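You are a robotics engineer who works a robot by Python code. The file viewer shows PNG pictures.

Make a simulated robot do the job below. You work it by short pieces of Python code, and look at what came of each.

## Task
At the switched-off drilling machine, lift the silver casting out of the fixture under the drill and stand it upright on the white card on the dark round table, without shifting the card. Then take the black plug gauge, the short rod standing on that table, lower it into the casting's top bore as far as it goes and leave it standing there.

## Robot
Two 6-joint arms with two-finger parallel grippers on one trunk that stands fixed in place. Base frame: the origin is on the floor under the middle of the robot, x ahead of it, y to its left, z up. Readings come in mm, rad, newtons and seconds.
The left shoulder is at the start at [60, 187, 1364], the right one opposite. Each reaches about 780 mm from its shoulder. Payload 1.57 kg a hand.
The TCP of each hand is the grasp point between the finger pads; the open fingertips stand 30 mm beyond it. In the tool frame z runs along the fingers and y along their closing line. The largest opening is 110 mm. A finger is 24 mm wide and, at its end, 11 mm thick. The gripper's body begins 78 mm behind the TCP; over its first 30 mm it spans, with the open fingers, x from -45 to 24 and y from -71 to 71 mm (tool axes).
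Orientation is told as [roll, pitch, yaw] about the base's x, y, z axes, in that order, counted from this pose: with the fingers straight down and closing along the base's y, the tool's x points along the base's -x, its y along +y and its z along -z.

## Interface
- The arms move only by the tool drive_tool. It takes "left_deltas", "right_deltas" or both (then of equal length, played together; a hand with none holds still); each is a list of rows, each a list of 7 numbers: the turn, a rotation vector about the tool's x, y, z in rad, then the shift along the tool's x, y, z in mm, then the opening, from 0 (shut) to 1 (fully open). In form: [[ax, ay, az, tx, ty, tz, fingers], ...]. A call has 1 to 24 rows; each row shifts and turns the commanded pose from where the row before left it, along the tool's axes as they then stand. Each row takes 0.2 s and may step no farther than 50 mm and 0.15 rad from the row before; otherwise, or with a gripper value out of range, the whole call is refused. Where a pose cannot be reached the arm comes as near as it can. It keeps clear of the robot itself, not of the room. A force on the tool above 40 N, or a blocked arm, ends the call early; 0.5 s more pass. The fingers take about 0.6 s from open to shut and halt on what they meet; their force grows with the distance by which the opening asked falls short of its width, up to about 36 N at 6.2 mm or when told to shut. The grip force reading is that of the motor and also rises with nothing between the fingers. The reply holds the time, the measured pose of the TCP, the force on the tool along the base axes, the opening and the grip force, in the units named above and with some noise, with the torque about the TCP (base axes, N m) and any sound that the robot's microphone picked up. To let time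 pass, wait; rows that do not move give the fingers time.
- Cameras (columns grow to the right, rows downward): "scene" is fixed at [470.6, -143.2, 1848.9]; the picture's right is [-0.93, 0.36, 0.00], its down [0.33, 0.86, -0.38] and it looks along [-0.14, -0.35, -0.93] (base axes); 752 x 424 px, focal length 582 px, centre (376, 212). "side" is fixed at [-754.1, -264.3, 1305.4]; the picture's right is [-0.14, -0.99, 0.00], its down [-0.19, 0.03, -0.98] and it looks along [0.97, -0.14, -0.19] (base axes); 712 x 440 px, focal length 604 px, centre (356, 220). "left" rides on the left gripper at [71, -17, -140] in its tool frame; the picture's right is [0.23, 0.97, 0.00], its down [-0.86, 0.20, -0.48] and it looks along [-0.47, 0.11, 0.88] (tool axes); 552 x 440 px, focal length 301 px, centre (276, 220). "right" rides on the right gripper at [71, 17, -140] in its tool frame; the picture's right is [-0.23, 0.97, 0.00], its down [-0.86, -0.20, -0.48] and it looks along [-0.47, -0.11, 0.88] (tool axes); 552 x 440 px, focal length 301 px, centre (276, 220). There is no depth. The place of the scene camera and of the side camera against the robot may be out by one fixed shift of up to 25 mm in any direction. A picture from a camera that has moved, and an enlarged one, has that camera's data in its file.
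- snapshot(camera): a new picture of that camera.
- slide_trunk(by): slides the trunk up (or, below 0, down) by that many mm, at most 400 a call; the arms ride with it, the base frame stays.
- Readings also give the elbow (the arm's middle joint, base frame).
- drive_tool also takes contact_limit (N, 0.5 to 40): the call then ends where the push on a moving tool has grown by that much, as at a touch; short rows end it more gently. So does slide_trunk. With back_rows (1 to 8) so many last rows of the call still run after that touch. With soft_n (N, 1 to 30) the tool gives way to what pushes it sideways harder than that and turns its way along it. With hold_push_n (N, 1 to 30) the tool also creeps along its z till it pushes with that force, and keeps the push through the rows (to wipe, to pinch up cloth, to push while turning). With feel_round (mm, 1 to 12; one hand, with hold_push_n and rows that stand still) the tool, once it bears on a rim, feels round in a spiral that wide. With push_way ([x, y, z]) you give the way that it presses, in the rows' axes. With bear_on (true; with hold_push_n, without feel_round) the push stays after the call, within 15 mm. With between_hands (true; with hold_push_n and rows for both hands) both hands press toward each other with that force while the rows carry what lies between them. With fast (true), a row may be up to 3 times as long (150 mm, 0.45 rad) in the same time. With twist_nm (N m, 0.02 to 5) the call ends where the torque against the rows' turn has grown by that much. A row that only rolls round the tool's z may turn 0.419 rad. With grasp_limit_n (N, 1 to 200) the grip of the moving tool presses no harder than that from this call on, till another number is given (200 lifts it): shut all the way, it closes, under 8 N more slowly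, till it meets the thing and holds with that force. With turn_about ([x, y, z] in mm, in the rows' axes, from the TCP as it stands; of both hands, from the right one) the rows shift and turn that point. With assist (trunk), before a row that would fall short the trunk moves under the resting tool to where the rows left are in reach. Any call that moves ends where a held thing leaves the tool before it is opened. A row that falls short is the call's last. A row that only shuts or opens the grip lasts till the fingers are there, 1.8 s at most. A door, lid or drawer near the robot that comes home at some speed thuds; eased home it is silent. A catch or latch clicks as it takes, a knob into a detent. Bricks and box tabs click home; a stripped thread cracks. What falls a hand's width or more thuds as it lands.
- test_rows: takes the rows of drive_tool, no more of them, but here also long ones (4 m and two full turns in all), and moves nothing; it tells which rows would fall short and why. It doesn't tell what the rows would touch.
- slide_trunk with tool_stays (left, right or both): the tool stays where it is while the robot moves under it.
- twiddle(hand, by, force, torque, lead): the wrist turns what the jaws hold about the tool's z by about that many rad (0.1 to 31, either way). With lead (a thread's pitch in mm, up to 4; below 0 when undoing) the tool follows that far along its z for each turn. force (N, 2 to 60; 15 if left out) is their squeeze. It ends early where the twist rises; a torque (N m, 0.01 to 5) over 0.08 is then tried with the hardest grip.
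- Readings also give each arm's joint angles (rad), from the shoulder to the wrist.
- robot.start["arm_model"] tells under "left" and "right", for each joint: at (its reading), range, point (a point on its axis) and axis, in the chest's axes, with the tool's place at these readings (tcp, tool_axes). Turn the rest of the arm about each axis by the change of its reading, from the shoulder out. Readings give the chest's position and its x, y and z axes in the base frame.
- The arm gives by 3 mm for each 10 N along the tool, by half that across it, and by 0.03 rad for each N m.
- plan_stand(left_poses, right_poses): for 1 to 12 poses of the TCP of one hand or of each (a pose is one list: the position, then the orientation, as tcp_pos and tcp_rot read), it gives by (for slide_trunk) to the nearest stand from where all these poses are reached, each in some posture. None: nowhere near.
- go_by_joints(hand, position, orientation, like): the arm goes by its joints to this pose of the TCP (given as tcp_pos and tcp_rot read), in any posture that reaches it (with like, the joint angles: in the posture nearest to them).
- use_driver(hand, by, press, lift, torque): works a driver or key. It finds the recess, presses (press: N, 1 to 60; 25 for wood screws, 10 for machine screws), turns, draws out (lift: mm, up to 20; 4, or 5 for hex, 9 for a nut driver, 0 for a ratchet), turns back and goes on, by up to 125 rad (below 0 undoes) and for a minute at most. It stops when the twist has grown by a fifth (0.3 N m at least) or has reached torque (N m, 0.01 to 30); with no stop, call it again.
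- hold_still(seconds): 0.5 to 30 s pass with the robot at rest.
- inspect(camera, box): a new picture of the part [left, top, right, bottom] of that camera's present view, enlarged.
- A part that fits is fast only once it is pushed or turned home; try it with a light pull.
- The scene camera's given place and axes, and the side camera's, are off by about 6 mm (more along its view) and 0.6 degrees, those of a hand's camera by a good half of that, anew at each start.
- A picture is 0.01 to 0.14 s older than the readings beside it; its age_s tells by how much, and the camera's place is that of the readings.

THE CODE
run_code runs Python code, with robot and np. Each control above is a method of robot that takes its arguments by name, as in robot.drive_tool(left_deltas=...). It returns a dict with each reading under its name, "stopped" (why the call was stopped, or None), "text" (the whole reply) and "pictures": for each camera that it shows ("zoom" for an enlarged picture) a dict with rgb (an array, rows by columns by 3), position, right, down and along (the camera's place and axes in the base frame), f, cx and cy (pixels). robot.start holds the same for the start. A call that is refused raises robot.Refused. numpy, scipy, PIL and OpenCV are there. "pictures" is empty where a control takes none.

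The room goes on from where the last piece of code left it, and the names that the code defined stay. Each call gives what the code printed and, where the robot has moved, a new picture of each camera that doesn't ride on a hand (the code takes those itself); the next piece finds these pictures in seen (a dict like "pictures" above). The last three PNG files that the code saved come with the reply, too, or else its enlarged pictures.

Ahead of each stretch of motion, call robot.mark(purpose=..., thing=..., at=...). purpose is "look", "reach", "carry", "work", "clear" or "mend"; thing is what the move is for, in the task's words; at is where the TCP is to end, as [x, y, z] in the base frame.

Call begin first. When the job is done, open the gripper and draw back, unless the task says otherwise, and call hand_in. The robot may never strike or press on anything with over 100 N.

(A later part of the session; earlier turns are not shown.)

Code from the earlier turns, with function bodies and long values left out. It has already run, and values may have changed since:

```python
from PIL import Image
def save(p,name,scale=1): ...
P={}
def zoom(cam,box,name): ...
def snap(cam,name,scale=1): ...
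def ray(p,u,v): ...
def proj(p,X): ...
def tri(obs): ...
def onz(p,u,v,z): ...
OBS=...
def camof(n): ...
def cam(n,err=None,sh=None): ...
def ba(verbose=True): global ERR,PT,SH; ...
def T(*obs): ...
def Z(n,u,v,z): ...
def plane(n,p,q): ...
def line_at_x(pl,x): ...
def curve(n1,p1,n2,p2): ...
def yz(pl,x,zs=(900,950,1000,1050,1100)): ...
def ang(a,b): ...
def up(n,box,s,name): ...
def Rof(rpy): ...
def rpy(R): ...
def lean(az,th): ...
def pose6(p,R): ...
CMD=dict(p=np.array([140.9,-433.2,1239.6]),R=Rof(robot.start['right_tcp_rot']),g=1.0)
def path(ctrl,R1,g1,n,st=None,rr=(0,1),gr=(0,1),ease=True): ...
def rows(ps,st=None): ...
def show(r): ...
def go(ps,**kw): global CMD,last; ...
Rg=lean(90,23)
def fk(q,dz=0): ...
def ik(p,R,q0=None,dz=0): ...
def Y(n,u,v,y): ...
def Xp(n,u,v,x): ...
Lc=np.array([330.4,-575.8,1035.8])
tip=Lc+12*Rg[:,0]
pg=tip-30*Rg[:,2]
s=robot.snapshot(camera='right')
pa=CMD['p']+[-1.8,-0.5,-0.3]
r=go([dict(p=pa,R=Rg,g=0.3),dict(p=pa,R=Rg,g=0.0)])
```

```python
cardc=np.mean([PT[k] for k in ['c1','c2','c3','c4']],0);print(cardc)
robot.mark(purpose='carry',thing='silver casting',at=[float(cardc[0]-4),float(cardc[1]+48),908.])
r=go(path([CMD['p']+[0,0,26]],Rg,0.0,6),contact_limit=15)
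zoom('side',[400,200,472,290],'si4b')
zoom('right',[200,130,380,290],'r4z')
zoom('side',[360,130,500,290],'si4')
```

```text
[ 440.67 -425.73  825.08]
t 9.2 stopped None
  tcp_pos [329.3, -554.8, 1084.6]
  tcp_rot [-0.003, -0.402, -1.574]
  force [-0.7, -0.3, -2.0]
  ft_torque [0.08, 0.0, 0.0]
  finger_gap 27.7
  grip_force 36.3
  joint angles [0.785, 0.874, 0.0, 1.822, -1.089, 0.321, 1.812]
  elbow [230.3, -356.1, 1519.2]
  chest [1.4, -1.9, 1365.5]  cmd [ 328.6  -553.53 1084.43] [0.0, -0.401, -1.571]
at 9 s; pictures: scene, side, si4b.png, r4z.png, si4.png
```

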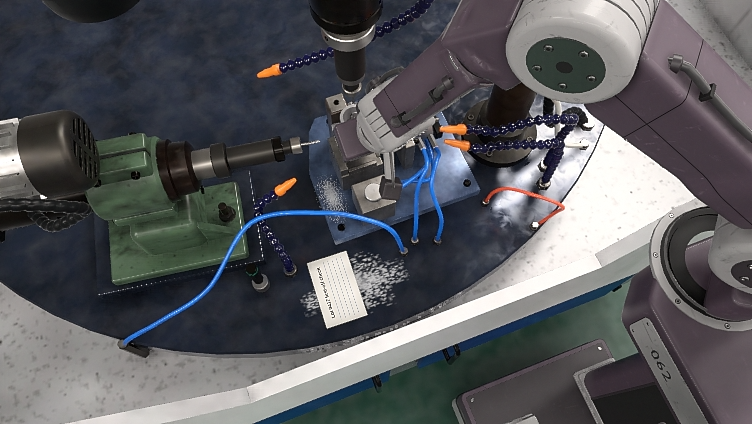

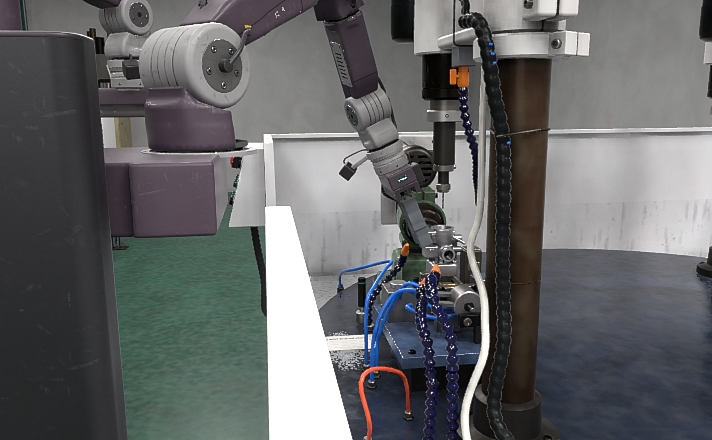

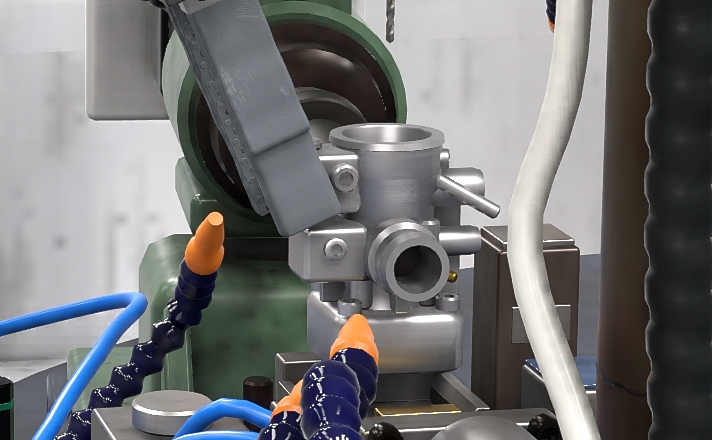

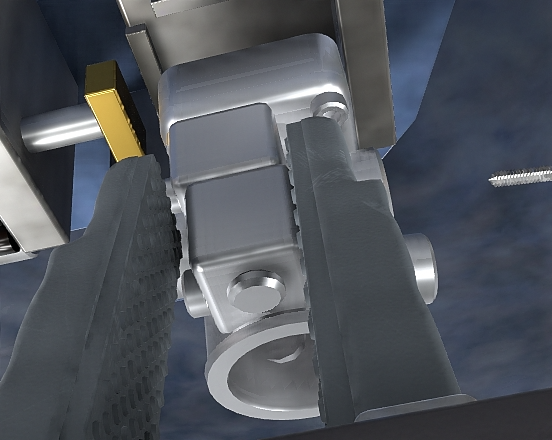

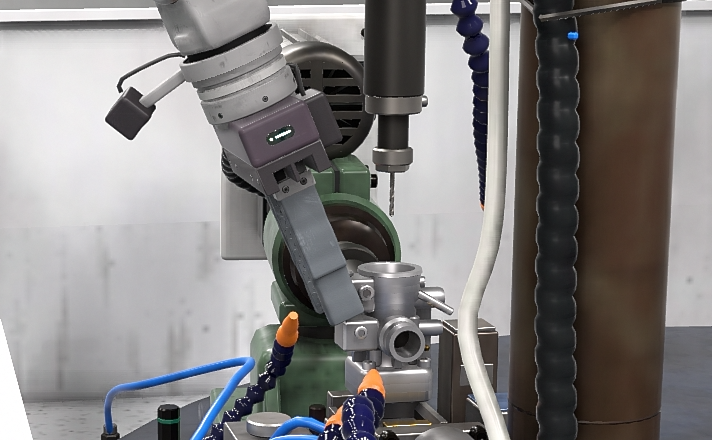

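```python
p4=np.array(r['right_tcp_pos']);R4=Rof(r['right_tcp_rot'])
bb=Xp('si4b',420,373,309);print('base bottom',bb,bb-p4)
top=Xp('si4b',386,136,334);print('top',top,top-p4)
print('boss',Z('r4z',255,296,1059+27.2)-p4, 'bore',Z('r4z',298,375,1058.4+27.2)-p4)
print('base front edge',Z('r4z',180,64,bb[2]+2),Z('r4z',315,33,bb[2]+2))
pc=np.array([cardc[0]-4.5,cardc[1]+47.5,cardc[2]-(bb-p4)[2]]);print('pc',pc)
for nm,uv,x in [('cam low',(130,139),335),('body corner',(268,195),272),('body corner2',(243,150),270)]:
    print(nm,Xp('si4',*uv,x)-p4+pc)
ps=path([[332,-515,1108],[400,-400,1108],[pc[0],pc[1],1075],pc+[0,0,80],pc+[0,0,14]],Rg,0.0,18)
for s in ps: print(s['p'], 'axis/bottom',s['p']+[4.5,-47.5,(bb-p4)[2]])
print(robot.test_rows(right_deltas=rows(ps))['text'])
```

```text
base bottom [ 309.   -607.9   997.41] [-20.3  -53.1  -87.19]
top [ 334.   -599.98 1085.82] [  4.7  -45.18   1.22]
boss [  1.02 -13.17   1.6 ] bore [  4.36 -48.91   1.  ]
base front edge [ 316.65 -574.3   999.41] [ 354.64 -574.41  999.41]
pc [ 436.17 -378.23  912.27]
cam low [ 441.87 -244.28 1008.01]
body corner [ 378.87 -324.02  977.88]
body corner2 [ 376.87 -307.3  1007.42]
[ 329.38 -547.   1088.18] axis/bottom [ 333.88 -594.5  1000.99]
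[ 331.44 -536.25 1093.4 ] axis/bottom [ 335.94 -583.75 1006.21]
[ 335.54 -521.69 1098.88] axis/bottom [ 340.04 -569.19 1011.69]
[ 342.2  -503.95 1103.54] axis/bottom [ 346.7  -551.45 1016.34]
[ 351.51 -483.88 1106.66] axis/bottom [ 356.01 -531.38 1019.46]
[ 363.22 -462.26 1107.96] axis/bottom [ 367.72 -509.76 1020.76]
[ 376.84 -439.72 1107.55] axis/bottom [ 381.34 -487.22 1020.35]
[ 392.06 -417.   1105.01] axis/bottom [ 396.56 -464.5  1017.82]
[ 409.33 -396.19 1097.98] axis/bottom [ 413.83 -443.69 1010.78]
[ 426.71 -383.93 1080.47] axis/bottom [ 431.21 -431.43  993.28]
[ 434.75 -379.09 1054.85] axis/bottom [ 439.25 -426.59  967.66]
[ 436.17 -378.23 1028.6 ] axis/bottom [ 440.67 -425.73  941.41]
[ 436.17 -378.23 1003.97] axis/bottom [ 440.67 -425.73  916.77]
[ 436.17 -378.23  981.6 ] axis/bottom [ 440.67 -425.73  894.41]
[ 436.17 -378.23  962.09] axis/bottom [ 440.67 -425.73  874.89]
[ 436.17 -378.23  945.98] axis/bottom [ 440.67 -425.73  858.79]
[ 436.17 -378.23  933.85] axis/bottom [ 440.67 -425.73  846.66]
[ 436.17 -378.23  926.27] axis/bottom [ 440.67 -425.73  839.08]
every row is in reach
at 9 s; pictures: scene, side
```

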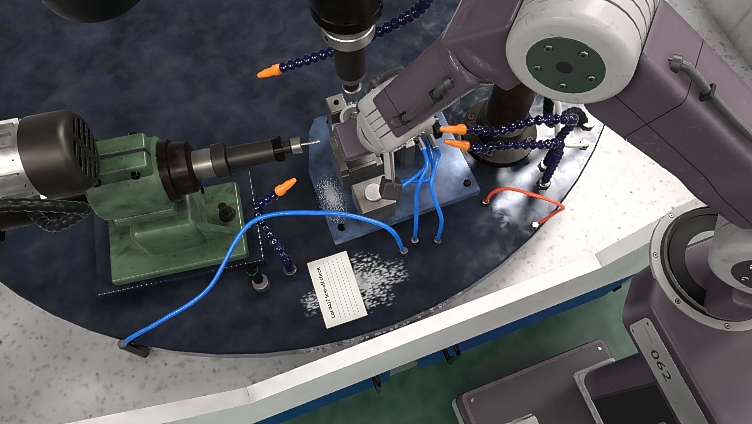

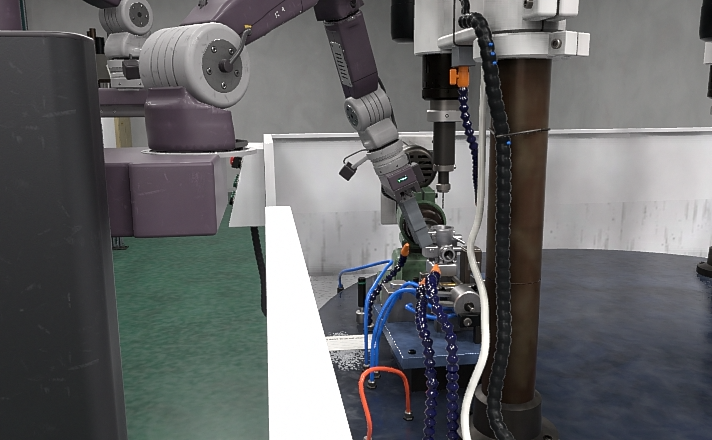

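```python
robot.mark(purpose='carry',thing='silver casting',at=[float(v) for v in pc])
r=go(ps)
snap('right','r5',2)
zoom('right',[200,130,380,290],'r5z')
zoom('side',[300,250,420,380],'si5')
```

```text
t 13.2 stopped None
  tcp_pos [436.8, -377.8, 926.0]
  tcp_rot [-0.003, -0.402, -1.574]
  force [-0.2, -0.1, -2.1]
  ft_torque [0.07, -0.01, -0.01]
  finger_gap 27.7
  grip_force 36.1
  joint angles [0.244, 1.388, 0.0, 1.482, -1.182, 0.426, 2.456]
  elbow [341.0, -257.6, 1384.4]
  chest [3.2, -2.9, 1365.2]  cmd [ 436.17 -378.23  926.27] [-0.0, -0.401, -1.571]
at 13 s; pictures: scene, side, r5.png, r5z.png, si5.png
```

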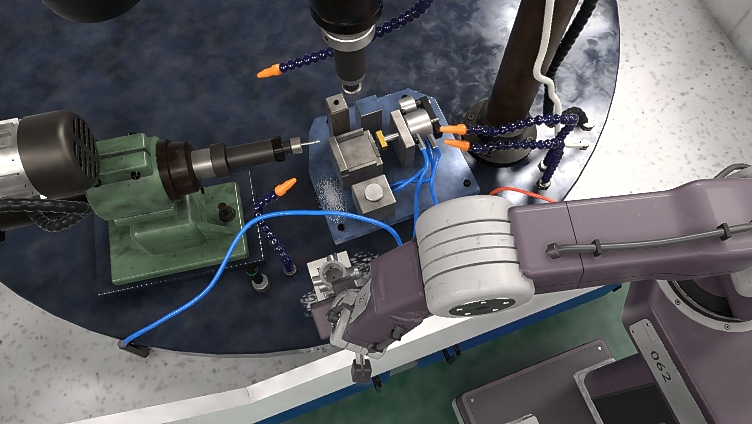

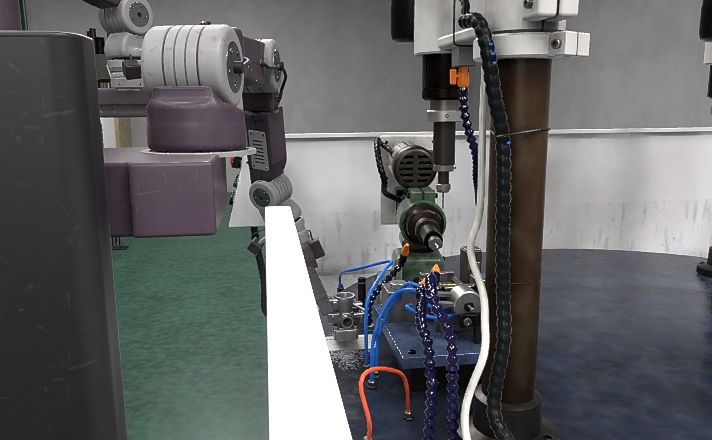

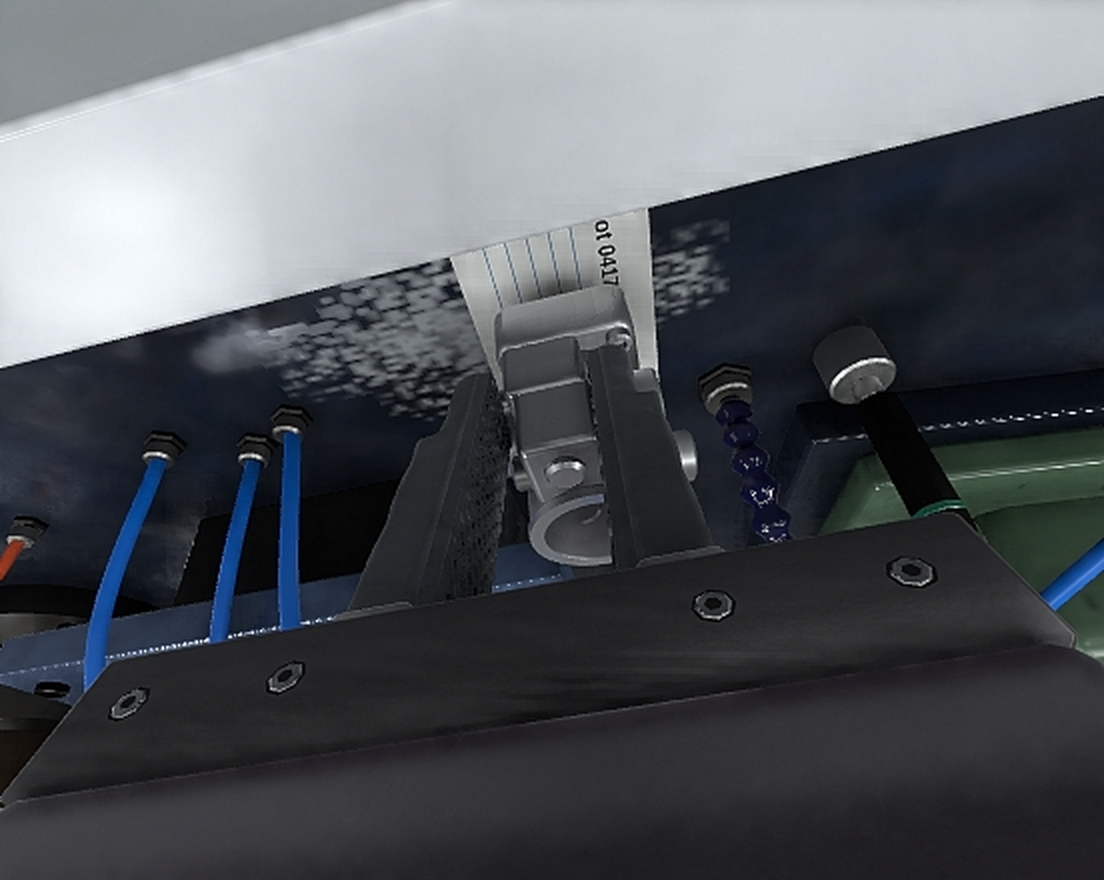

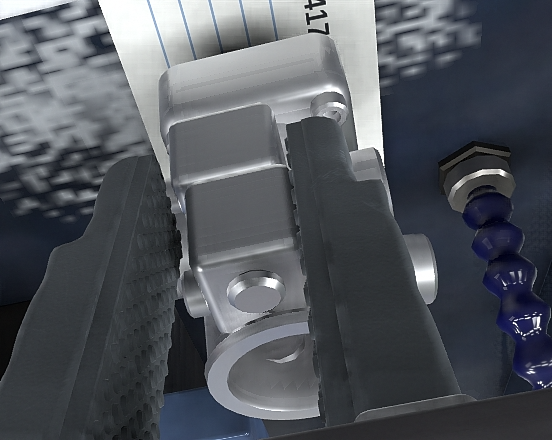

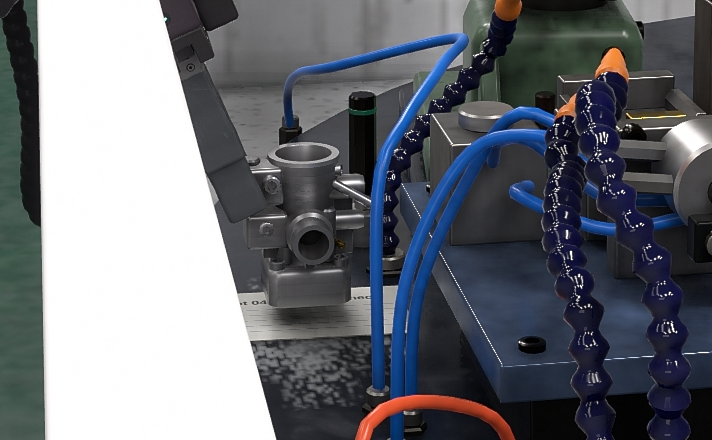

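```python
zoom('right',[380,150,510,270],'r5g')
p0=CMD['p'].copy()
ps=[dict(p=p0-[0,0,d],R=Rg,g=0.) for d in [3,6,8.5,10.3,11.5,12.5,13.5,14.5,15.5,16.5,17.5,18.5]]
r=go(ps,contact_limit=3)
print(r['text'][:300])
zoom('right',[200,130,380,290],'r6z')
zoom('side',[310,280,390,360],'si6')
```

```text
t 15.8 stopped stopped in row 11 (right hand): the force on the tool changed by as much as was asked; the commanded pose now lies on the row's line, as far along as the tool got
  tcp_pos [436.5, -377.4, 910.4]
  tcp_rot [-0.003, -0.402, -1.574]
  force [0.4, 0.1, -2.1]
  ft_torque [0.1, -0.03, 0.03]
  finger_gap 27.4
  grip_force 35.8
  joint angles [0.244, 1.436, 0.0, 1.433, -1.182, 0.426, 2.456]
  elbow [342.1, -255.9, 1372.3]
  chest [3.2, -3.0, 1365.2]  cmd [ 436.5 -377.4  910.4] [-0.003, -0.402, -1.574]
time_s: 15.8
left_tcp_pos: [341.1, -52.5, 1218.9]
left_tcp_rot: [0.001, 0.002, 0.001]
left_force: [0.5, 0.2, 0.7]
left_ft_torque: [-0.01, -0.02, 0.0]
left_finger_gap: 110.4
left_grip_force: 0.1
left_joint angles: [-0.709, 0.463, 0.0, 1.831, -0.002, 0.848, 0.709]
left_elbow: [180.9, 85.9, 1605.1]
rig
at 16 s; pictures: scene, side, r5g.png, r6z.png, si6.png
```

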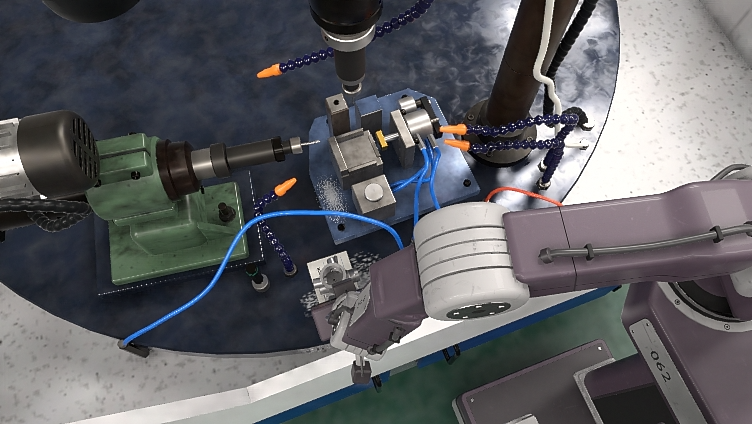

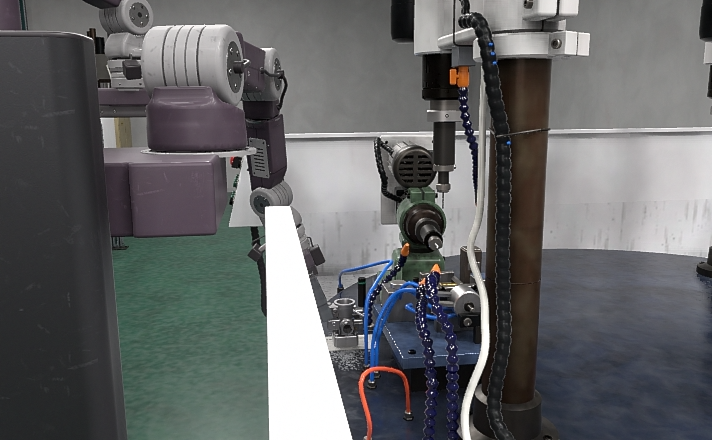

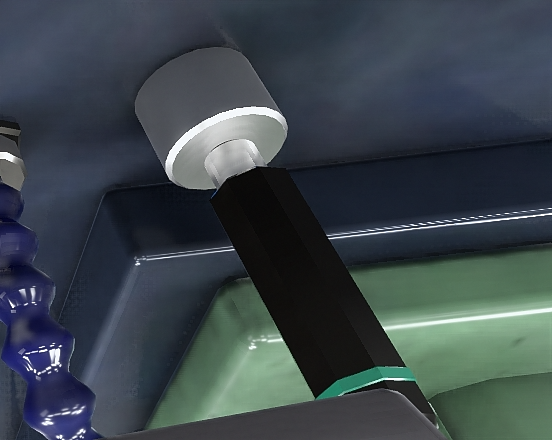

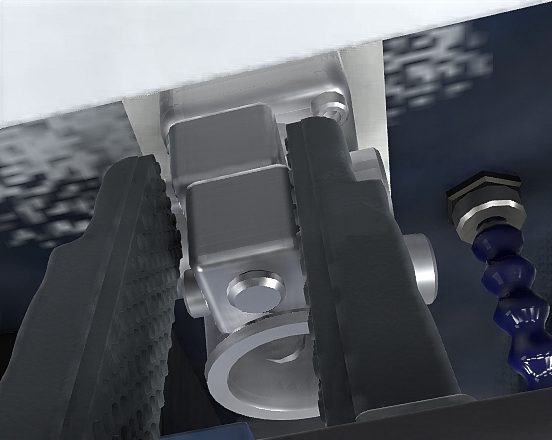

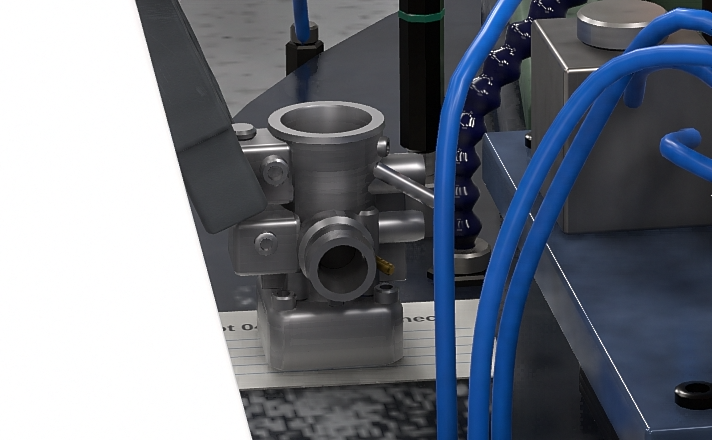

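```python
p6=np.array(r['right_tcp_pos'])
print('base',Xp('si6',345,371,416.3),'card near edge',Xp('si6',345,384,402.5),'far',Xp('si6',420,301,477))
OBS['gshoulder'].append(('r5g',227,150))
ba(False);print({k:PT[k] for k in ['gtop','gshoulder','c1','c2','bore']})
zoom('scene',[235,255,285,298],'sc_g2')
im=P['sc_g2']['rgb'].astype(float);Image.fromarray((255*(im/255)**0.5).astype(np.uint8)).save('g1.png')
im=P['r5g']['rgb'].astype(float);Image.fromarray((255*(im/255)**0.5).astype(np.uint8)).resize((1104,880),Image.BICUBIC).save('g2.png')
zoom('side',[340,272,385,322],'si_g2')
im=P['si_g2']['rgb'].astype(float);Image.fromarray((255*(im/255)**0.5).astype(np.uint8)).save('si_g2.png')
```

```text
base [ 416.3  -428.76  823.11] card near edge [ 402.5  -426.88  823.84] far [ 477.   -466.97  824.63]
{'gtop': array([ 564.92, -482.41,  926.66]), 'gshoulder': array([ 566.38, -482.09,  844.63]), 'c1': array([ 477.37, -490.94,  823.99]), 'c2': array([ 400.96, -487.6 ,  824.79]), 'bore': array([ 334.22, -601.14, 1058.27])}
at 16 s; pictures: g1.png, g2.png, si_g2.png
```

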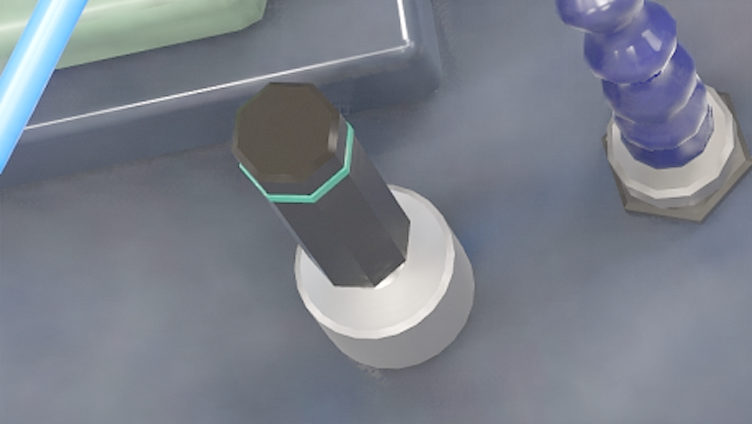

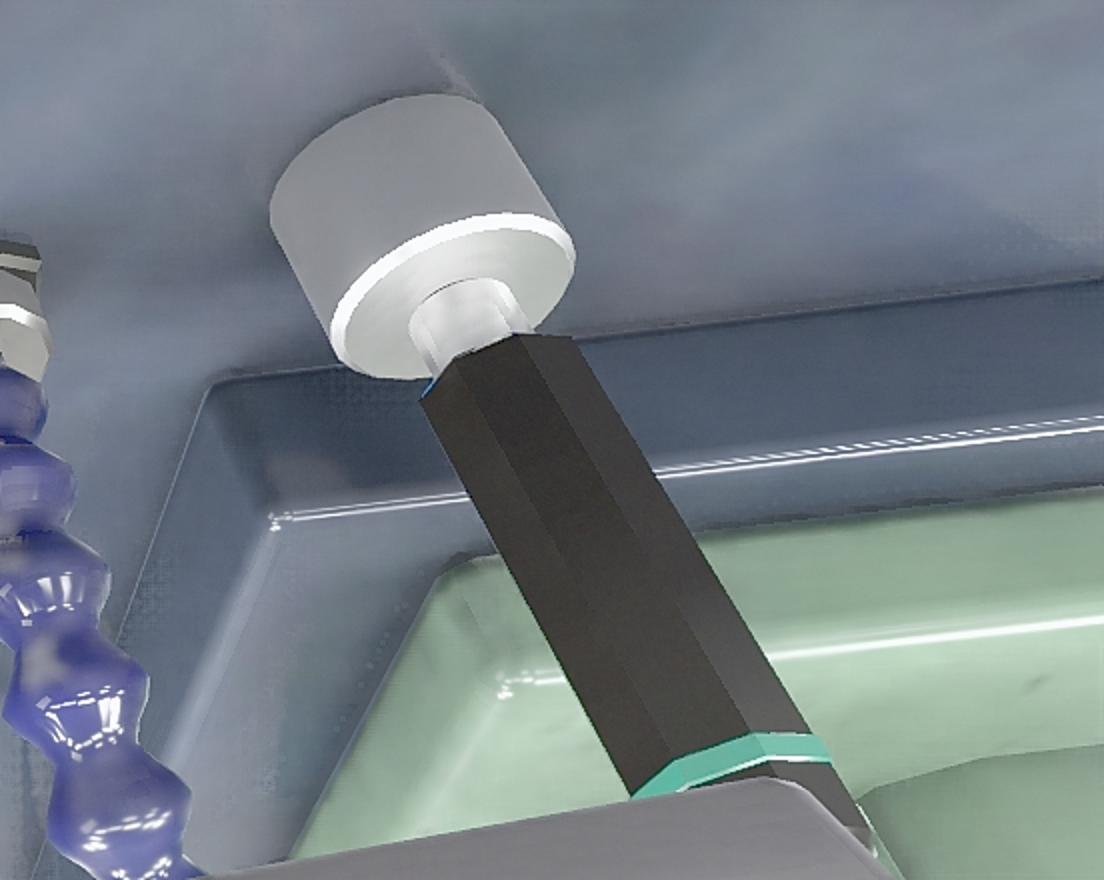

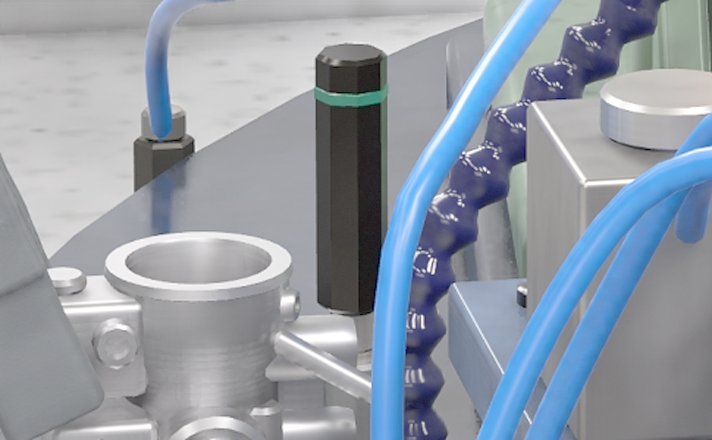

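```python
V=[Z('sc_g2',*p,917) for p in [(241,166),(269,199),(313,200),(347,172),(352,129)]]
print([round(ang(a,b)%45,1) for a,b in zip(V[:-1],V[1:])],np.linalg.norm(V[0]-V[4]),(V[0]+V[4])/2)
OBS['gtop']=[('sc_g2',284,131),('si_g2',352,53)]
OBS['gshoulder'][0]=('sc_g2',375,260)
ba()
qn=np.array(r['right_joint angles'])
for az,th in [(112.5,35),(112.5,42),(120,35),(127,35),(135,35),(157.5,22),(157.5,26),(157.5,30)]:
    Rq=lean(az,th);pq=np.array([566,-482.3,905])-12*Rq[:,2];pb=np.array([441,-426,905+52])-12*Rq[:,2]
    for dz in (0,-80):
        q,e=ik(pq,Rq,qn,dz);q2,e2=ik(pb,Rq,q,dz);print(az,th,dz,q,round(e,2),q2)
    print(robot.test_rows(right_deltas=rows([dict(p=CMD['p']-60*Rg[:,2],R=Rg,g=.4),dict(p=pq-60*Rq[:,2],R=Rq,g=.4),dict(p=pq,R=Rq,g=.4)]))['text'].split('\n')[0])
```

```text
[np.float64(21.1), np.float64(22.7), np.float64(21.4), np.float64(21.9)] 19.45625658406162 [ 566.   -482.63  917.  ]
cost 11.916829925132703 n 60 SH [ 0.92 -8.28 11.15]
scene [ 0.68 -0.03  1.85] [-0.39 -0.04 -0.13]
side [ 0.8  -1.93  1.81] [0.15 0.18 0.47]
right [ 0.33 -3.73  1.55] [ 0.06 -0.12  0.08]
left [-0.06 -1.51 -1.12] [ 0.16 -0.05  0.13]
c1 [ 477.42 -490.94  823.98] [1.1  1.24 2.2 ] [0.4, 0.1, 0.5]
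c2 [ 401.01 -487.59  824.78] [1.   1.15 2.23] [0.2, 0.0, 0.2]
c3 [ 406.06 -361.39  824.1 ] [1.19 1.09 2.73] [0.0, 0.0]
c4 [ 482.21 -364.31  823.92] [1.31 1.16 2.74] [0.1, 0.1]
bore [ 334.25 -601.16 1058.24] [0.67 0.8  0.92] [0.2, 0.1, 0.3]
boss [ 330.25 -568.   1058.87] [0.63 0.65 0.86] [0.5, 0.2, 0.2, 0.4]
knob [ 334.42 -516.36  982.6 ] [0.82 0.7  1.03] [0.6, 0.6, 0.4, 0.8]
gtop [ 566.38 -482.98  925.74] [1.08 1.15 1.49] [0.1, 0.1]
gshoulder [ 566.48 -482.32  844.48] [0.91 1.23 1.39] [0.4, 0.4, 0.2, 0.4]
port [ 292.11 -600.66 1015.16] [1.35 0.9  1.22] [0.4, 0.4]
p2 [ 314.18 -579.18 1046.63] [1.45 0.87 1.17] [0.3, 0.3]
p3 [ 312.45 -575.42 1019.29] [1.42 0.87 1.21] [0.5, 0.5]
drilltip [ 334.02 -601.24 1122.86] [0.97 0.94 1.09] [0.1, 0.1]
post [ 344.07 -662.07 1042.77] [0.76 0.94 1.01] [0.1, 0.7, 0.6]
railA [ 310.82 -565.56  981.21] [0.62 0.86 1.52] [0.3, 0.4, 0.4]
railB [ 359.86 -565.68  981.05] [0.68 0.93 1.56] [0.5, 0.2, 0.3]
noz [ 449.62 -561.16 1027.83] [1.15 1.22 1.51] [0.3, 0.3, 0.4]
plate [ 145.81 -482.98  912.21] [1.13 0.84 1.37] [0.1, 0.2, 0.1]
112.5 35 0 [ 0.34  1.85  0.    0.43 -0.86  0.6   1.5 ] 0.0 [ 0.31  1.29  0.    1.76 -2.15  0.55  3.  ]
112.5 35 -80 [ 0.34  1.46  0.    0.97 -1.05  0.51  1.73] 0.0 [ 0.31  1.02  0.    1.93 -2.01  0.51  2.84]
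every row is in reach
112.5 42 0 [ 0.3   1.84  0.    0.57 -1.22  0.58  1.89] 0.0 [ 0.24  1.34  0.    1.73 -2.09  0.69  3.  ]
112.5 42 -80 [ 0.3   1.47  0.    1.05 -1.41  0.55  2.11] 0.0 [ 0.25  1.07  0.    1.97 -2.11  0.67  3.  ]
every row is in reach
120 35 0 [ 0.37  1.74  0.    0.7  -1.09  0.42  1.63] 0.0 [ 0.34  1.27  0.    1.79 -2.31  0.55  3.  ]
120 35 -80 [ 0.37  1.42  0.    1.09 -1.23  0.39  1.78] 0.0 [ 0.35  1.    0.    2.   -2.28  0.51  2.95]
every row is in reach
127 35 0 [ 0.4   1.69  0.    0.83 -1.31  0.3   1.74] 0.0 [ 0.37  1.27  0.    1.82 -2.46  0.55  3.  ]
127 35 -80 [ 0.4   1.38  0.    1.17 -1.43  0.29  1.87] 0.0 [ 0.39  0.99  0.    2.03 -2.48  0.51  3.  ]
every row is in reach
135 35 0 [ 0.44  1.65  0.    0.92 -1.65  0.19  1.93] 0.0 [ 0.42  1.26  0.    1.85 -2.65  0.56  3.  ]
135 35 -80 [ 0.44  1.36  0.    1.23 -1.76  0.2   2.05] 0.0 [ 0.43  0.98  0.    2.06 -2.67  0.5   3.  ]
every row is in reach
157.5 22 0 [ 0.58  1.71  0.    0.63 -2.86 -0.4   2.72] 10.63 [ 0.54  1.2   0.    1.72 -2.86  0.12  2.73]
157.5 22 -80 [ 0.57  1.41  0.    0.97 -2.86 -0.38  2.72] 8.21 [ 0.6   0.95  0.    1.91 -0.74 -0.12  0.54]
every row is in reach
157.5 26 0 [ 0.56  1.69  0.    0.71 -2.86 -0.3   2.72] 1.65 [ 0.51  1.21  0.    1.77 -2.86  0.25  2.76]
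157.5 26 -80 [ 0.56  1.38  0.    1.05 -2.86 -0.26  2.72] 0.0 [ 0.53  0.94  0.    1.93 -2.86  0.14  2.74]
right hand would fall short: row 2, 3 (row 2: the arm can't take that pose from this posture; short by 24.0 mm and 0.175 rad; another posture of the arm reaches the last pose; with assist the robot looks for a place from which the rows are in reach)
157.5 30 0 [ 0.56  1.66  0.    0.84 -2.54 -0.15  2.4 ] 0.0 [ 0.49  1.22  0.    1.82 -2.86  0.38  2.8 ]
157.5 30 -80 [ 0.56  1.36  0.    1.16 -2.44 -0.13  2.29] 0.0 [ 0.62  0.96  0.    2.03 -0.32 -0.38  0.09]
right hand would fall short: row 2, 3 (row 2: joint 4 at its end (1 is at the shoulder); short by 24.0 mm and 0.192 rad; another posture of the arm reaches the last pose; with assist the robot looks for a place from which the rows are in reach)
at 16 s; pictures: scene, side
```

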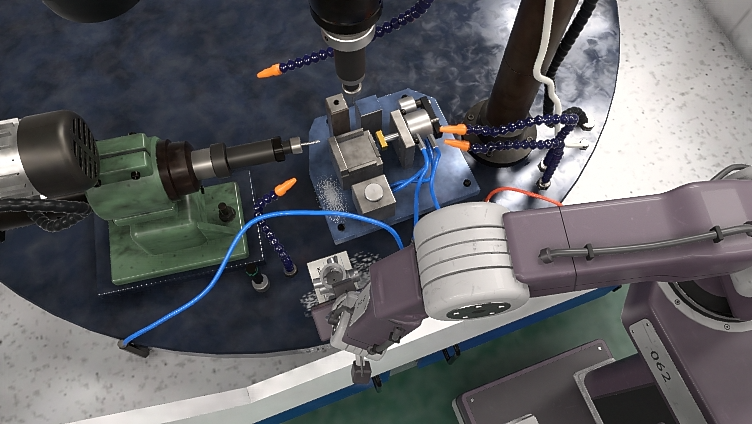

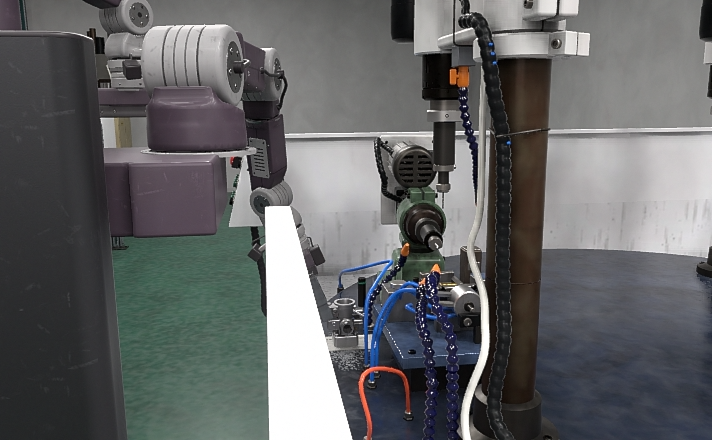

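```python
CMD=dict(p=np.array([pc[0],pc[1],910.5]),R=Rg,g=0.0)
pb=CMD['p']-48*Rg[:,2]
robot.mark(purpose='clear',thing='silver casting',at=[float(v) for v in pb])
op=dict(p=CMD['p'],R=Rg,g=0.39)
r=go([op]+path([pb],Rg,0.39,5,st=op))
snap('right','r7',2)
zoom('right',[225,125,345,255],'r7z')
zoom('side',[310,280,390,360],'si7')
zoom('scene',[290,235,380,335],'sc7')
```

```text
t 17.7 stopped None
  tcp_pos [437.2, -358.5, 955.5]
  tcp_rot [-0.003, -0.403, -1.572]
  force [1.2, -0.8, -0.1]
  ft_torque [0.0, 0.03, 0.0]
  finger_gap 42.3
  grip_force 0.1
  joint angles [0.197, 1.285, 0.0, 1.581, -1.136, 0.438, 2.457]
  elbow [336.9, -242.7, 1412.8]
  chest [2.8, -2.4, 1365.2]  cmd [ 436.17 -359.48  954.68] [0.0, -0.401, -1.571]
at 18 s; pictures: scene, side, r7z.png, si7.png, sc7.png
```

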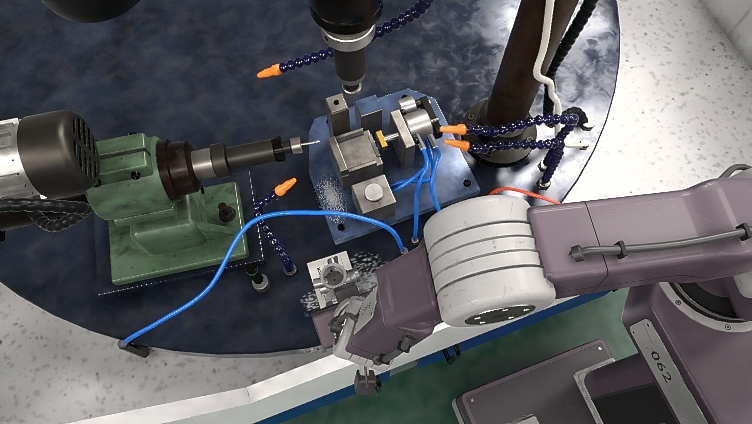

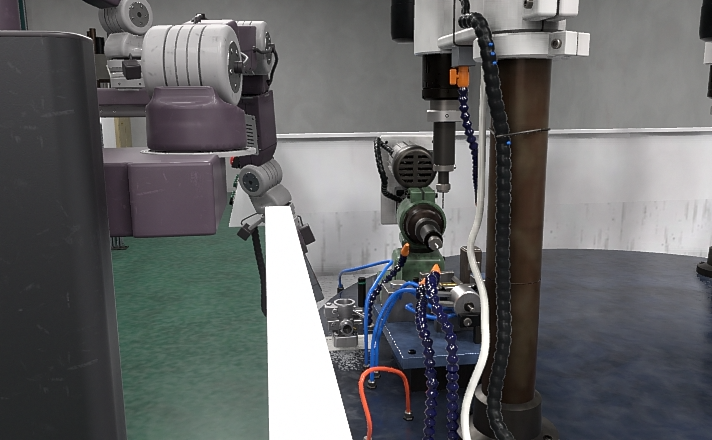

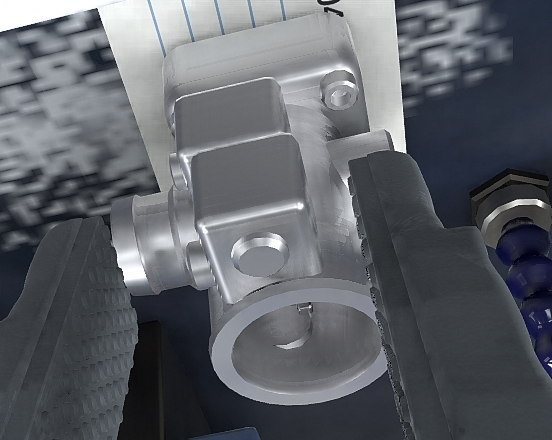

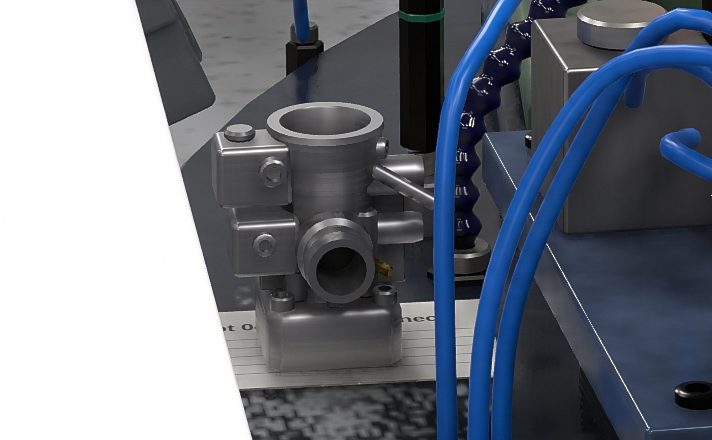

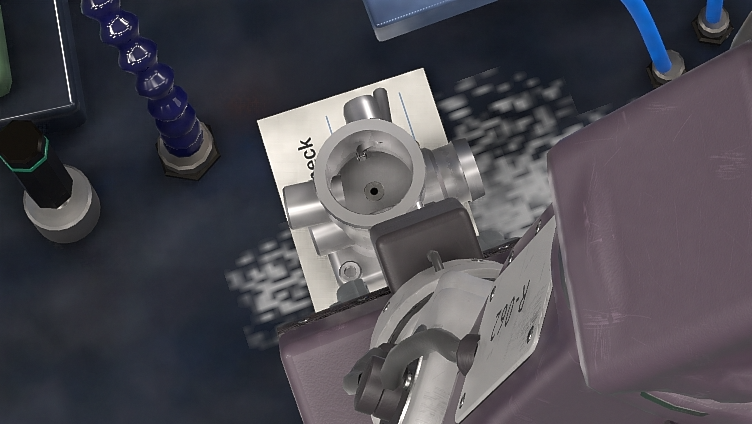

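```python
OBS['bore2']=[('sc7',370,172),('si7',325,121),('r7z',305,346)]
print(T(*OBS['bore2']))
ba(False);print({k:PT[k] for k in ['gtop','gshoulder','bore2']})
print('card now',Z('sc7',257,121,824.2),Z('sc7',423,68,824.2),'before',Z('c',366,141,824.2),Z('c',494,101,824.2))
print('floor',Y('sc_cast',347,176,PT['bore'][1]),PT['bore'],Y('sc7',374,191,PT['bore2'][1]))
cool=curve('sc_hose',[(397,212),(380,180),(360,150),(340,120),(328,90),(345,66)],'si5',[(388,250),(391,215),(397,170),(415,130),(445,95),(480,68),(500,35)])
h=curve('sc_hose',[(298,130),(280,155),(265,185),(250,215),(232,247),(200,280)],'si_hose',[(373,83),(362,81),(320,91),(280,101),(248,107),(241,118),(240,145)])
Rq=lean(112,36);G=(PT['gtop']+PT['gshoulder'])/2
pq=np.array([G[0],G[1],906])-12*Rq[:,2];preq=pq-52*Rq[:,2]
ps=path([[490,-385,985],preq-15*Rq[:,2],preq],Rq,0.39,9)
q=np.array(r['right_joint angles'])
for s in ps+[dict(p=pq,R=Rq),dict(p=pq+[0,0,110],R=Rq)]:
    q,e=ik(s['p'],s['R'],q);print(s['p'],q,round(e,1))
for az in (70,80,90,100):
    Rb=lean(az,36)
    for dz in (110,87,58):
        q2,e=ik(np.r_[PT['bore2'][:2],906+dz]-12*Rb[:,2],Rb,q);print(az,dz,q2,round(e,1))
print(robot.test_rows(right_deltas=rows(ps+[dict(p=pq,R=Rq,g=.39)]))['text'])
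```

```text
(array([ 441.4 , -425.3 ,  912.15]), [0.5, 1.0, 1.4])
{'gtop': array([ 566.63, -482.74,  924.93]), 'gshoulder': array([ 566.64, -482.12,  844.  ]), 'bore2': array([ 441.39, -425.13,  911.5 ])}
card now [ 477.18 -490.22  824.2 ] [ 401.32 -487.19  824.2 ] before [ 477.04 -490.78  824.2 ] [ 401.15 -487.25  824.2 ]
floor [ 334.29 -601.22 1031.07] [ 334.38 -601.22 1058.04] [ 441.82 -425.13  885.39]
(397, 212) (array([ 508.  , -490.34,  844.68]), [0.0, 0.0])
(380, 180) (array([ 510.44, -501.13,  900.53]), [0.1, 0.1])
(360, 150) (array([ 516.41, -520.19,  926.84]), [0.0, 0.0])
(340, 120) (array([ 522.67, -541.91,  943.63]), [0.2, 0.2])
(328, 90) (array([ 522.99, -560.29,  962.96]), [0.1, 0.1])
(345, 66) (array([ 504.83, -564.62,  979.86]), [1.7, 1.7])
(298, 130) (array([ 552.79, -536.31,  965.09]), [0.1, 0.1])
(280, 155) (array([ 571.48, -525.55,  957.16]), [0.0, 0.0])
(265, 185) (array([ 589.25, -510.35,  948.66]), [0.0, 0.0])
(250, 215) (array([ 607.05, -495.35,  939.99]), [0.1, 0.1])
(232, 247) (array([ 627.51, -479.56,  930.34]), [0.1, 0.1])
(200, 280) (array([ 658.22, -467.67,  919.13]), [0.0, 0.0])
[ 442.94 -362.74  958.4 ] [ 0.2   1.29  0.    1.56 -1.14  0.44  2.44] 0.0
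[ 455.27 -368.99  964.61] [ 0.2   1.29  0.    1.53 -1.14  0.46  2.39] 0.0
[ 471.69 -378.01  971.57] [ 0.2   1.29  0.    1.48 -1.15  0.48  2.33] 0.0
[ 490.55 -389.7   977.13] [ 0.21  1.31  0.    1.41 -1.15  0.5   2.25] 0.0
[ 509.73 -403.7   978.89] [ 0.22  1.34  0.    1.32 -1.17  0.52  2.18] 0.0
[ 526.63 -418.7   975.49] [ 0.24  1.4   0.    1.22 -1.19  0.52  2.11] 0.0
[ 540.34 -432.18  970.06] [ 0.26  1.45  0.    1.13 -1.2   0.52  2.05] 0.0
[ 549.33 -442.38  963.47] [ 0.27  1.5   0.    1.05 -1.22  0.52  2.  ] 0.0
[ 552.54 -447.55  957.78] [ 0.28  1.53  0.    1.01 -1.24  0.51  1.99] 0.0
[ 563.99 -475.89  915.71] [ 0.33  1.86  0.    0.43 -0.89  0.61  1.54] 0.0
[ 563.99 -475.89 1025.71] [ 0.33  1.36  0.    1.06 -1.08  0.53  1.76] 0.0
70 110 [ 0.22  1.27  0.    1.32 -0.87  0.87  2.39] 0.0
70 87 [ 0.22  1.34  0.    1.27 -0.88  0.86  2.4 ] 0.0
70 58 [ 0.22  1.43  0.    1.18 -0.89  0.85  2.41] 0.0
80 110 [ 0.22  1.21  0.    1.49 -1.06  0.74  2.45] 0.0
80 87 [ 0.22  1.28  0.    1.44 -1.08  0.73  2.47] 0.0
80 58 [ 0.22  1.37  0.    1.36 -1.1   0.72  2.5 ] 0.0
90 110 [ 0.22  1.16  0.    1.64 -1.32  0.63  2.56] 0.0
90 87 [ 0.22  1.23  0.    1.59 -1.35  0.63  2.59] 0.0
90 58 [ 0.22  1.33  0.    1.52 -1.38  0.62  2.63] 0.0
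100 110 [ 0.25  1.12  0.    1.77 -1.63  0.57  2.71] 0.0
100 87 [ 0.25  1.2   0.    1.72 -1.68  0.57  2.76] 0.0
100 58 [ 0.25  1.3   0.    1.65 -1.71  0.57  2.8 ] 0.0
every row is in reach
at 18 s; pictures: scene, side
```

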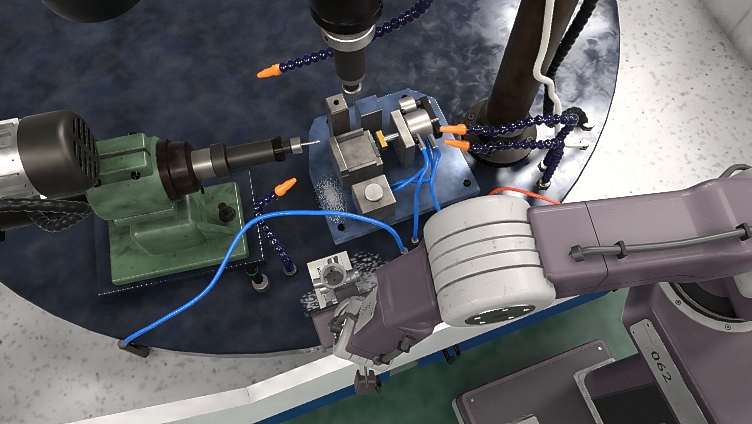

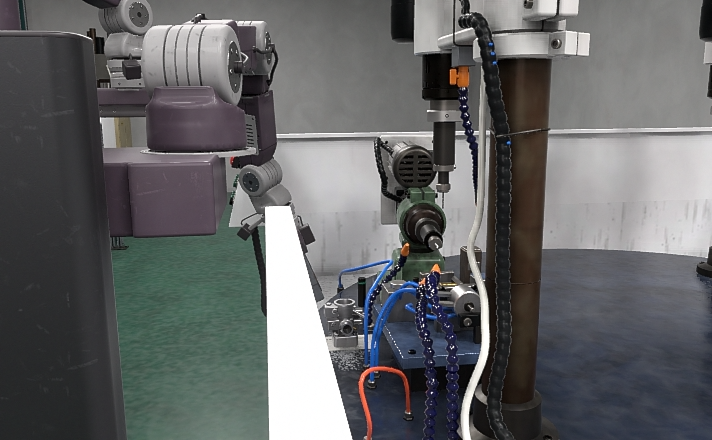

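```python
robot.mark(purpose='reach',thing='black plug gauge',at=[float(v) for v in pq])
r=go(ps)
zoom('scene',[290,235,380,335],'sc8')
snap('right','r8',2)
uv=proj(cam('r8'),[G[0],G[1],880]);print(uv)
zoom('right',[int(uv[0]-80),int(uv[1]-64),int(uv[0]+80),int(uv[1]+64)],'r8z')
im=P['r8z']['rgb'].astype(float);Image.fromarray((255*(im/255)**0.6).astype(np.uint8)).resize((1104,880),Image.BICUBIC).save('r8z.png')
zoom('side',[315,245,405,345],'si8')
print(proj(cam('r8z'),PT['gtop'])*2,proj(cam('r8z'),PT['gshoulder'])*2)
```

```text
t 19.9 stopped None
  tcp_pos [553.4, -448.2, 959.3]
  tcp_rot [-0.006, -0.628, -1.189]
  force [0.4, -0.1, -0.6]
  ft_torque [-0.02, 0.02, -0.03]
  finger_gap 42.3
  grip_force 0.1
  joint angles [0.279, 1.522, 0.0, 1.014, -1.234, 0.518, 1.993]
  elbow [336.0, -266.2, 1345.2]
  chest [3.2, -2.9, 1365.2]  cmd [ 552.54 -447.55  957.78] [0.0, -0.628, -1.187]
[270.42 148.02]
[608.72 796.77] [518.1  195.56]
at 20 s; pictures: scene, side, r8.png, r8z.png, si8.png
```

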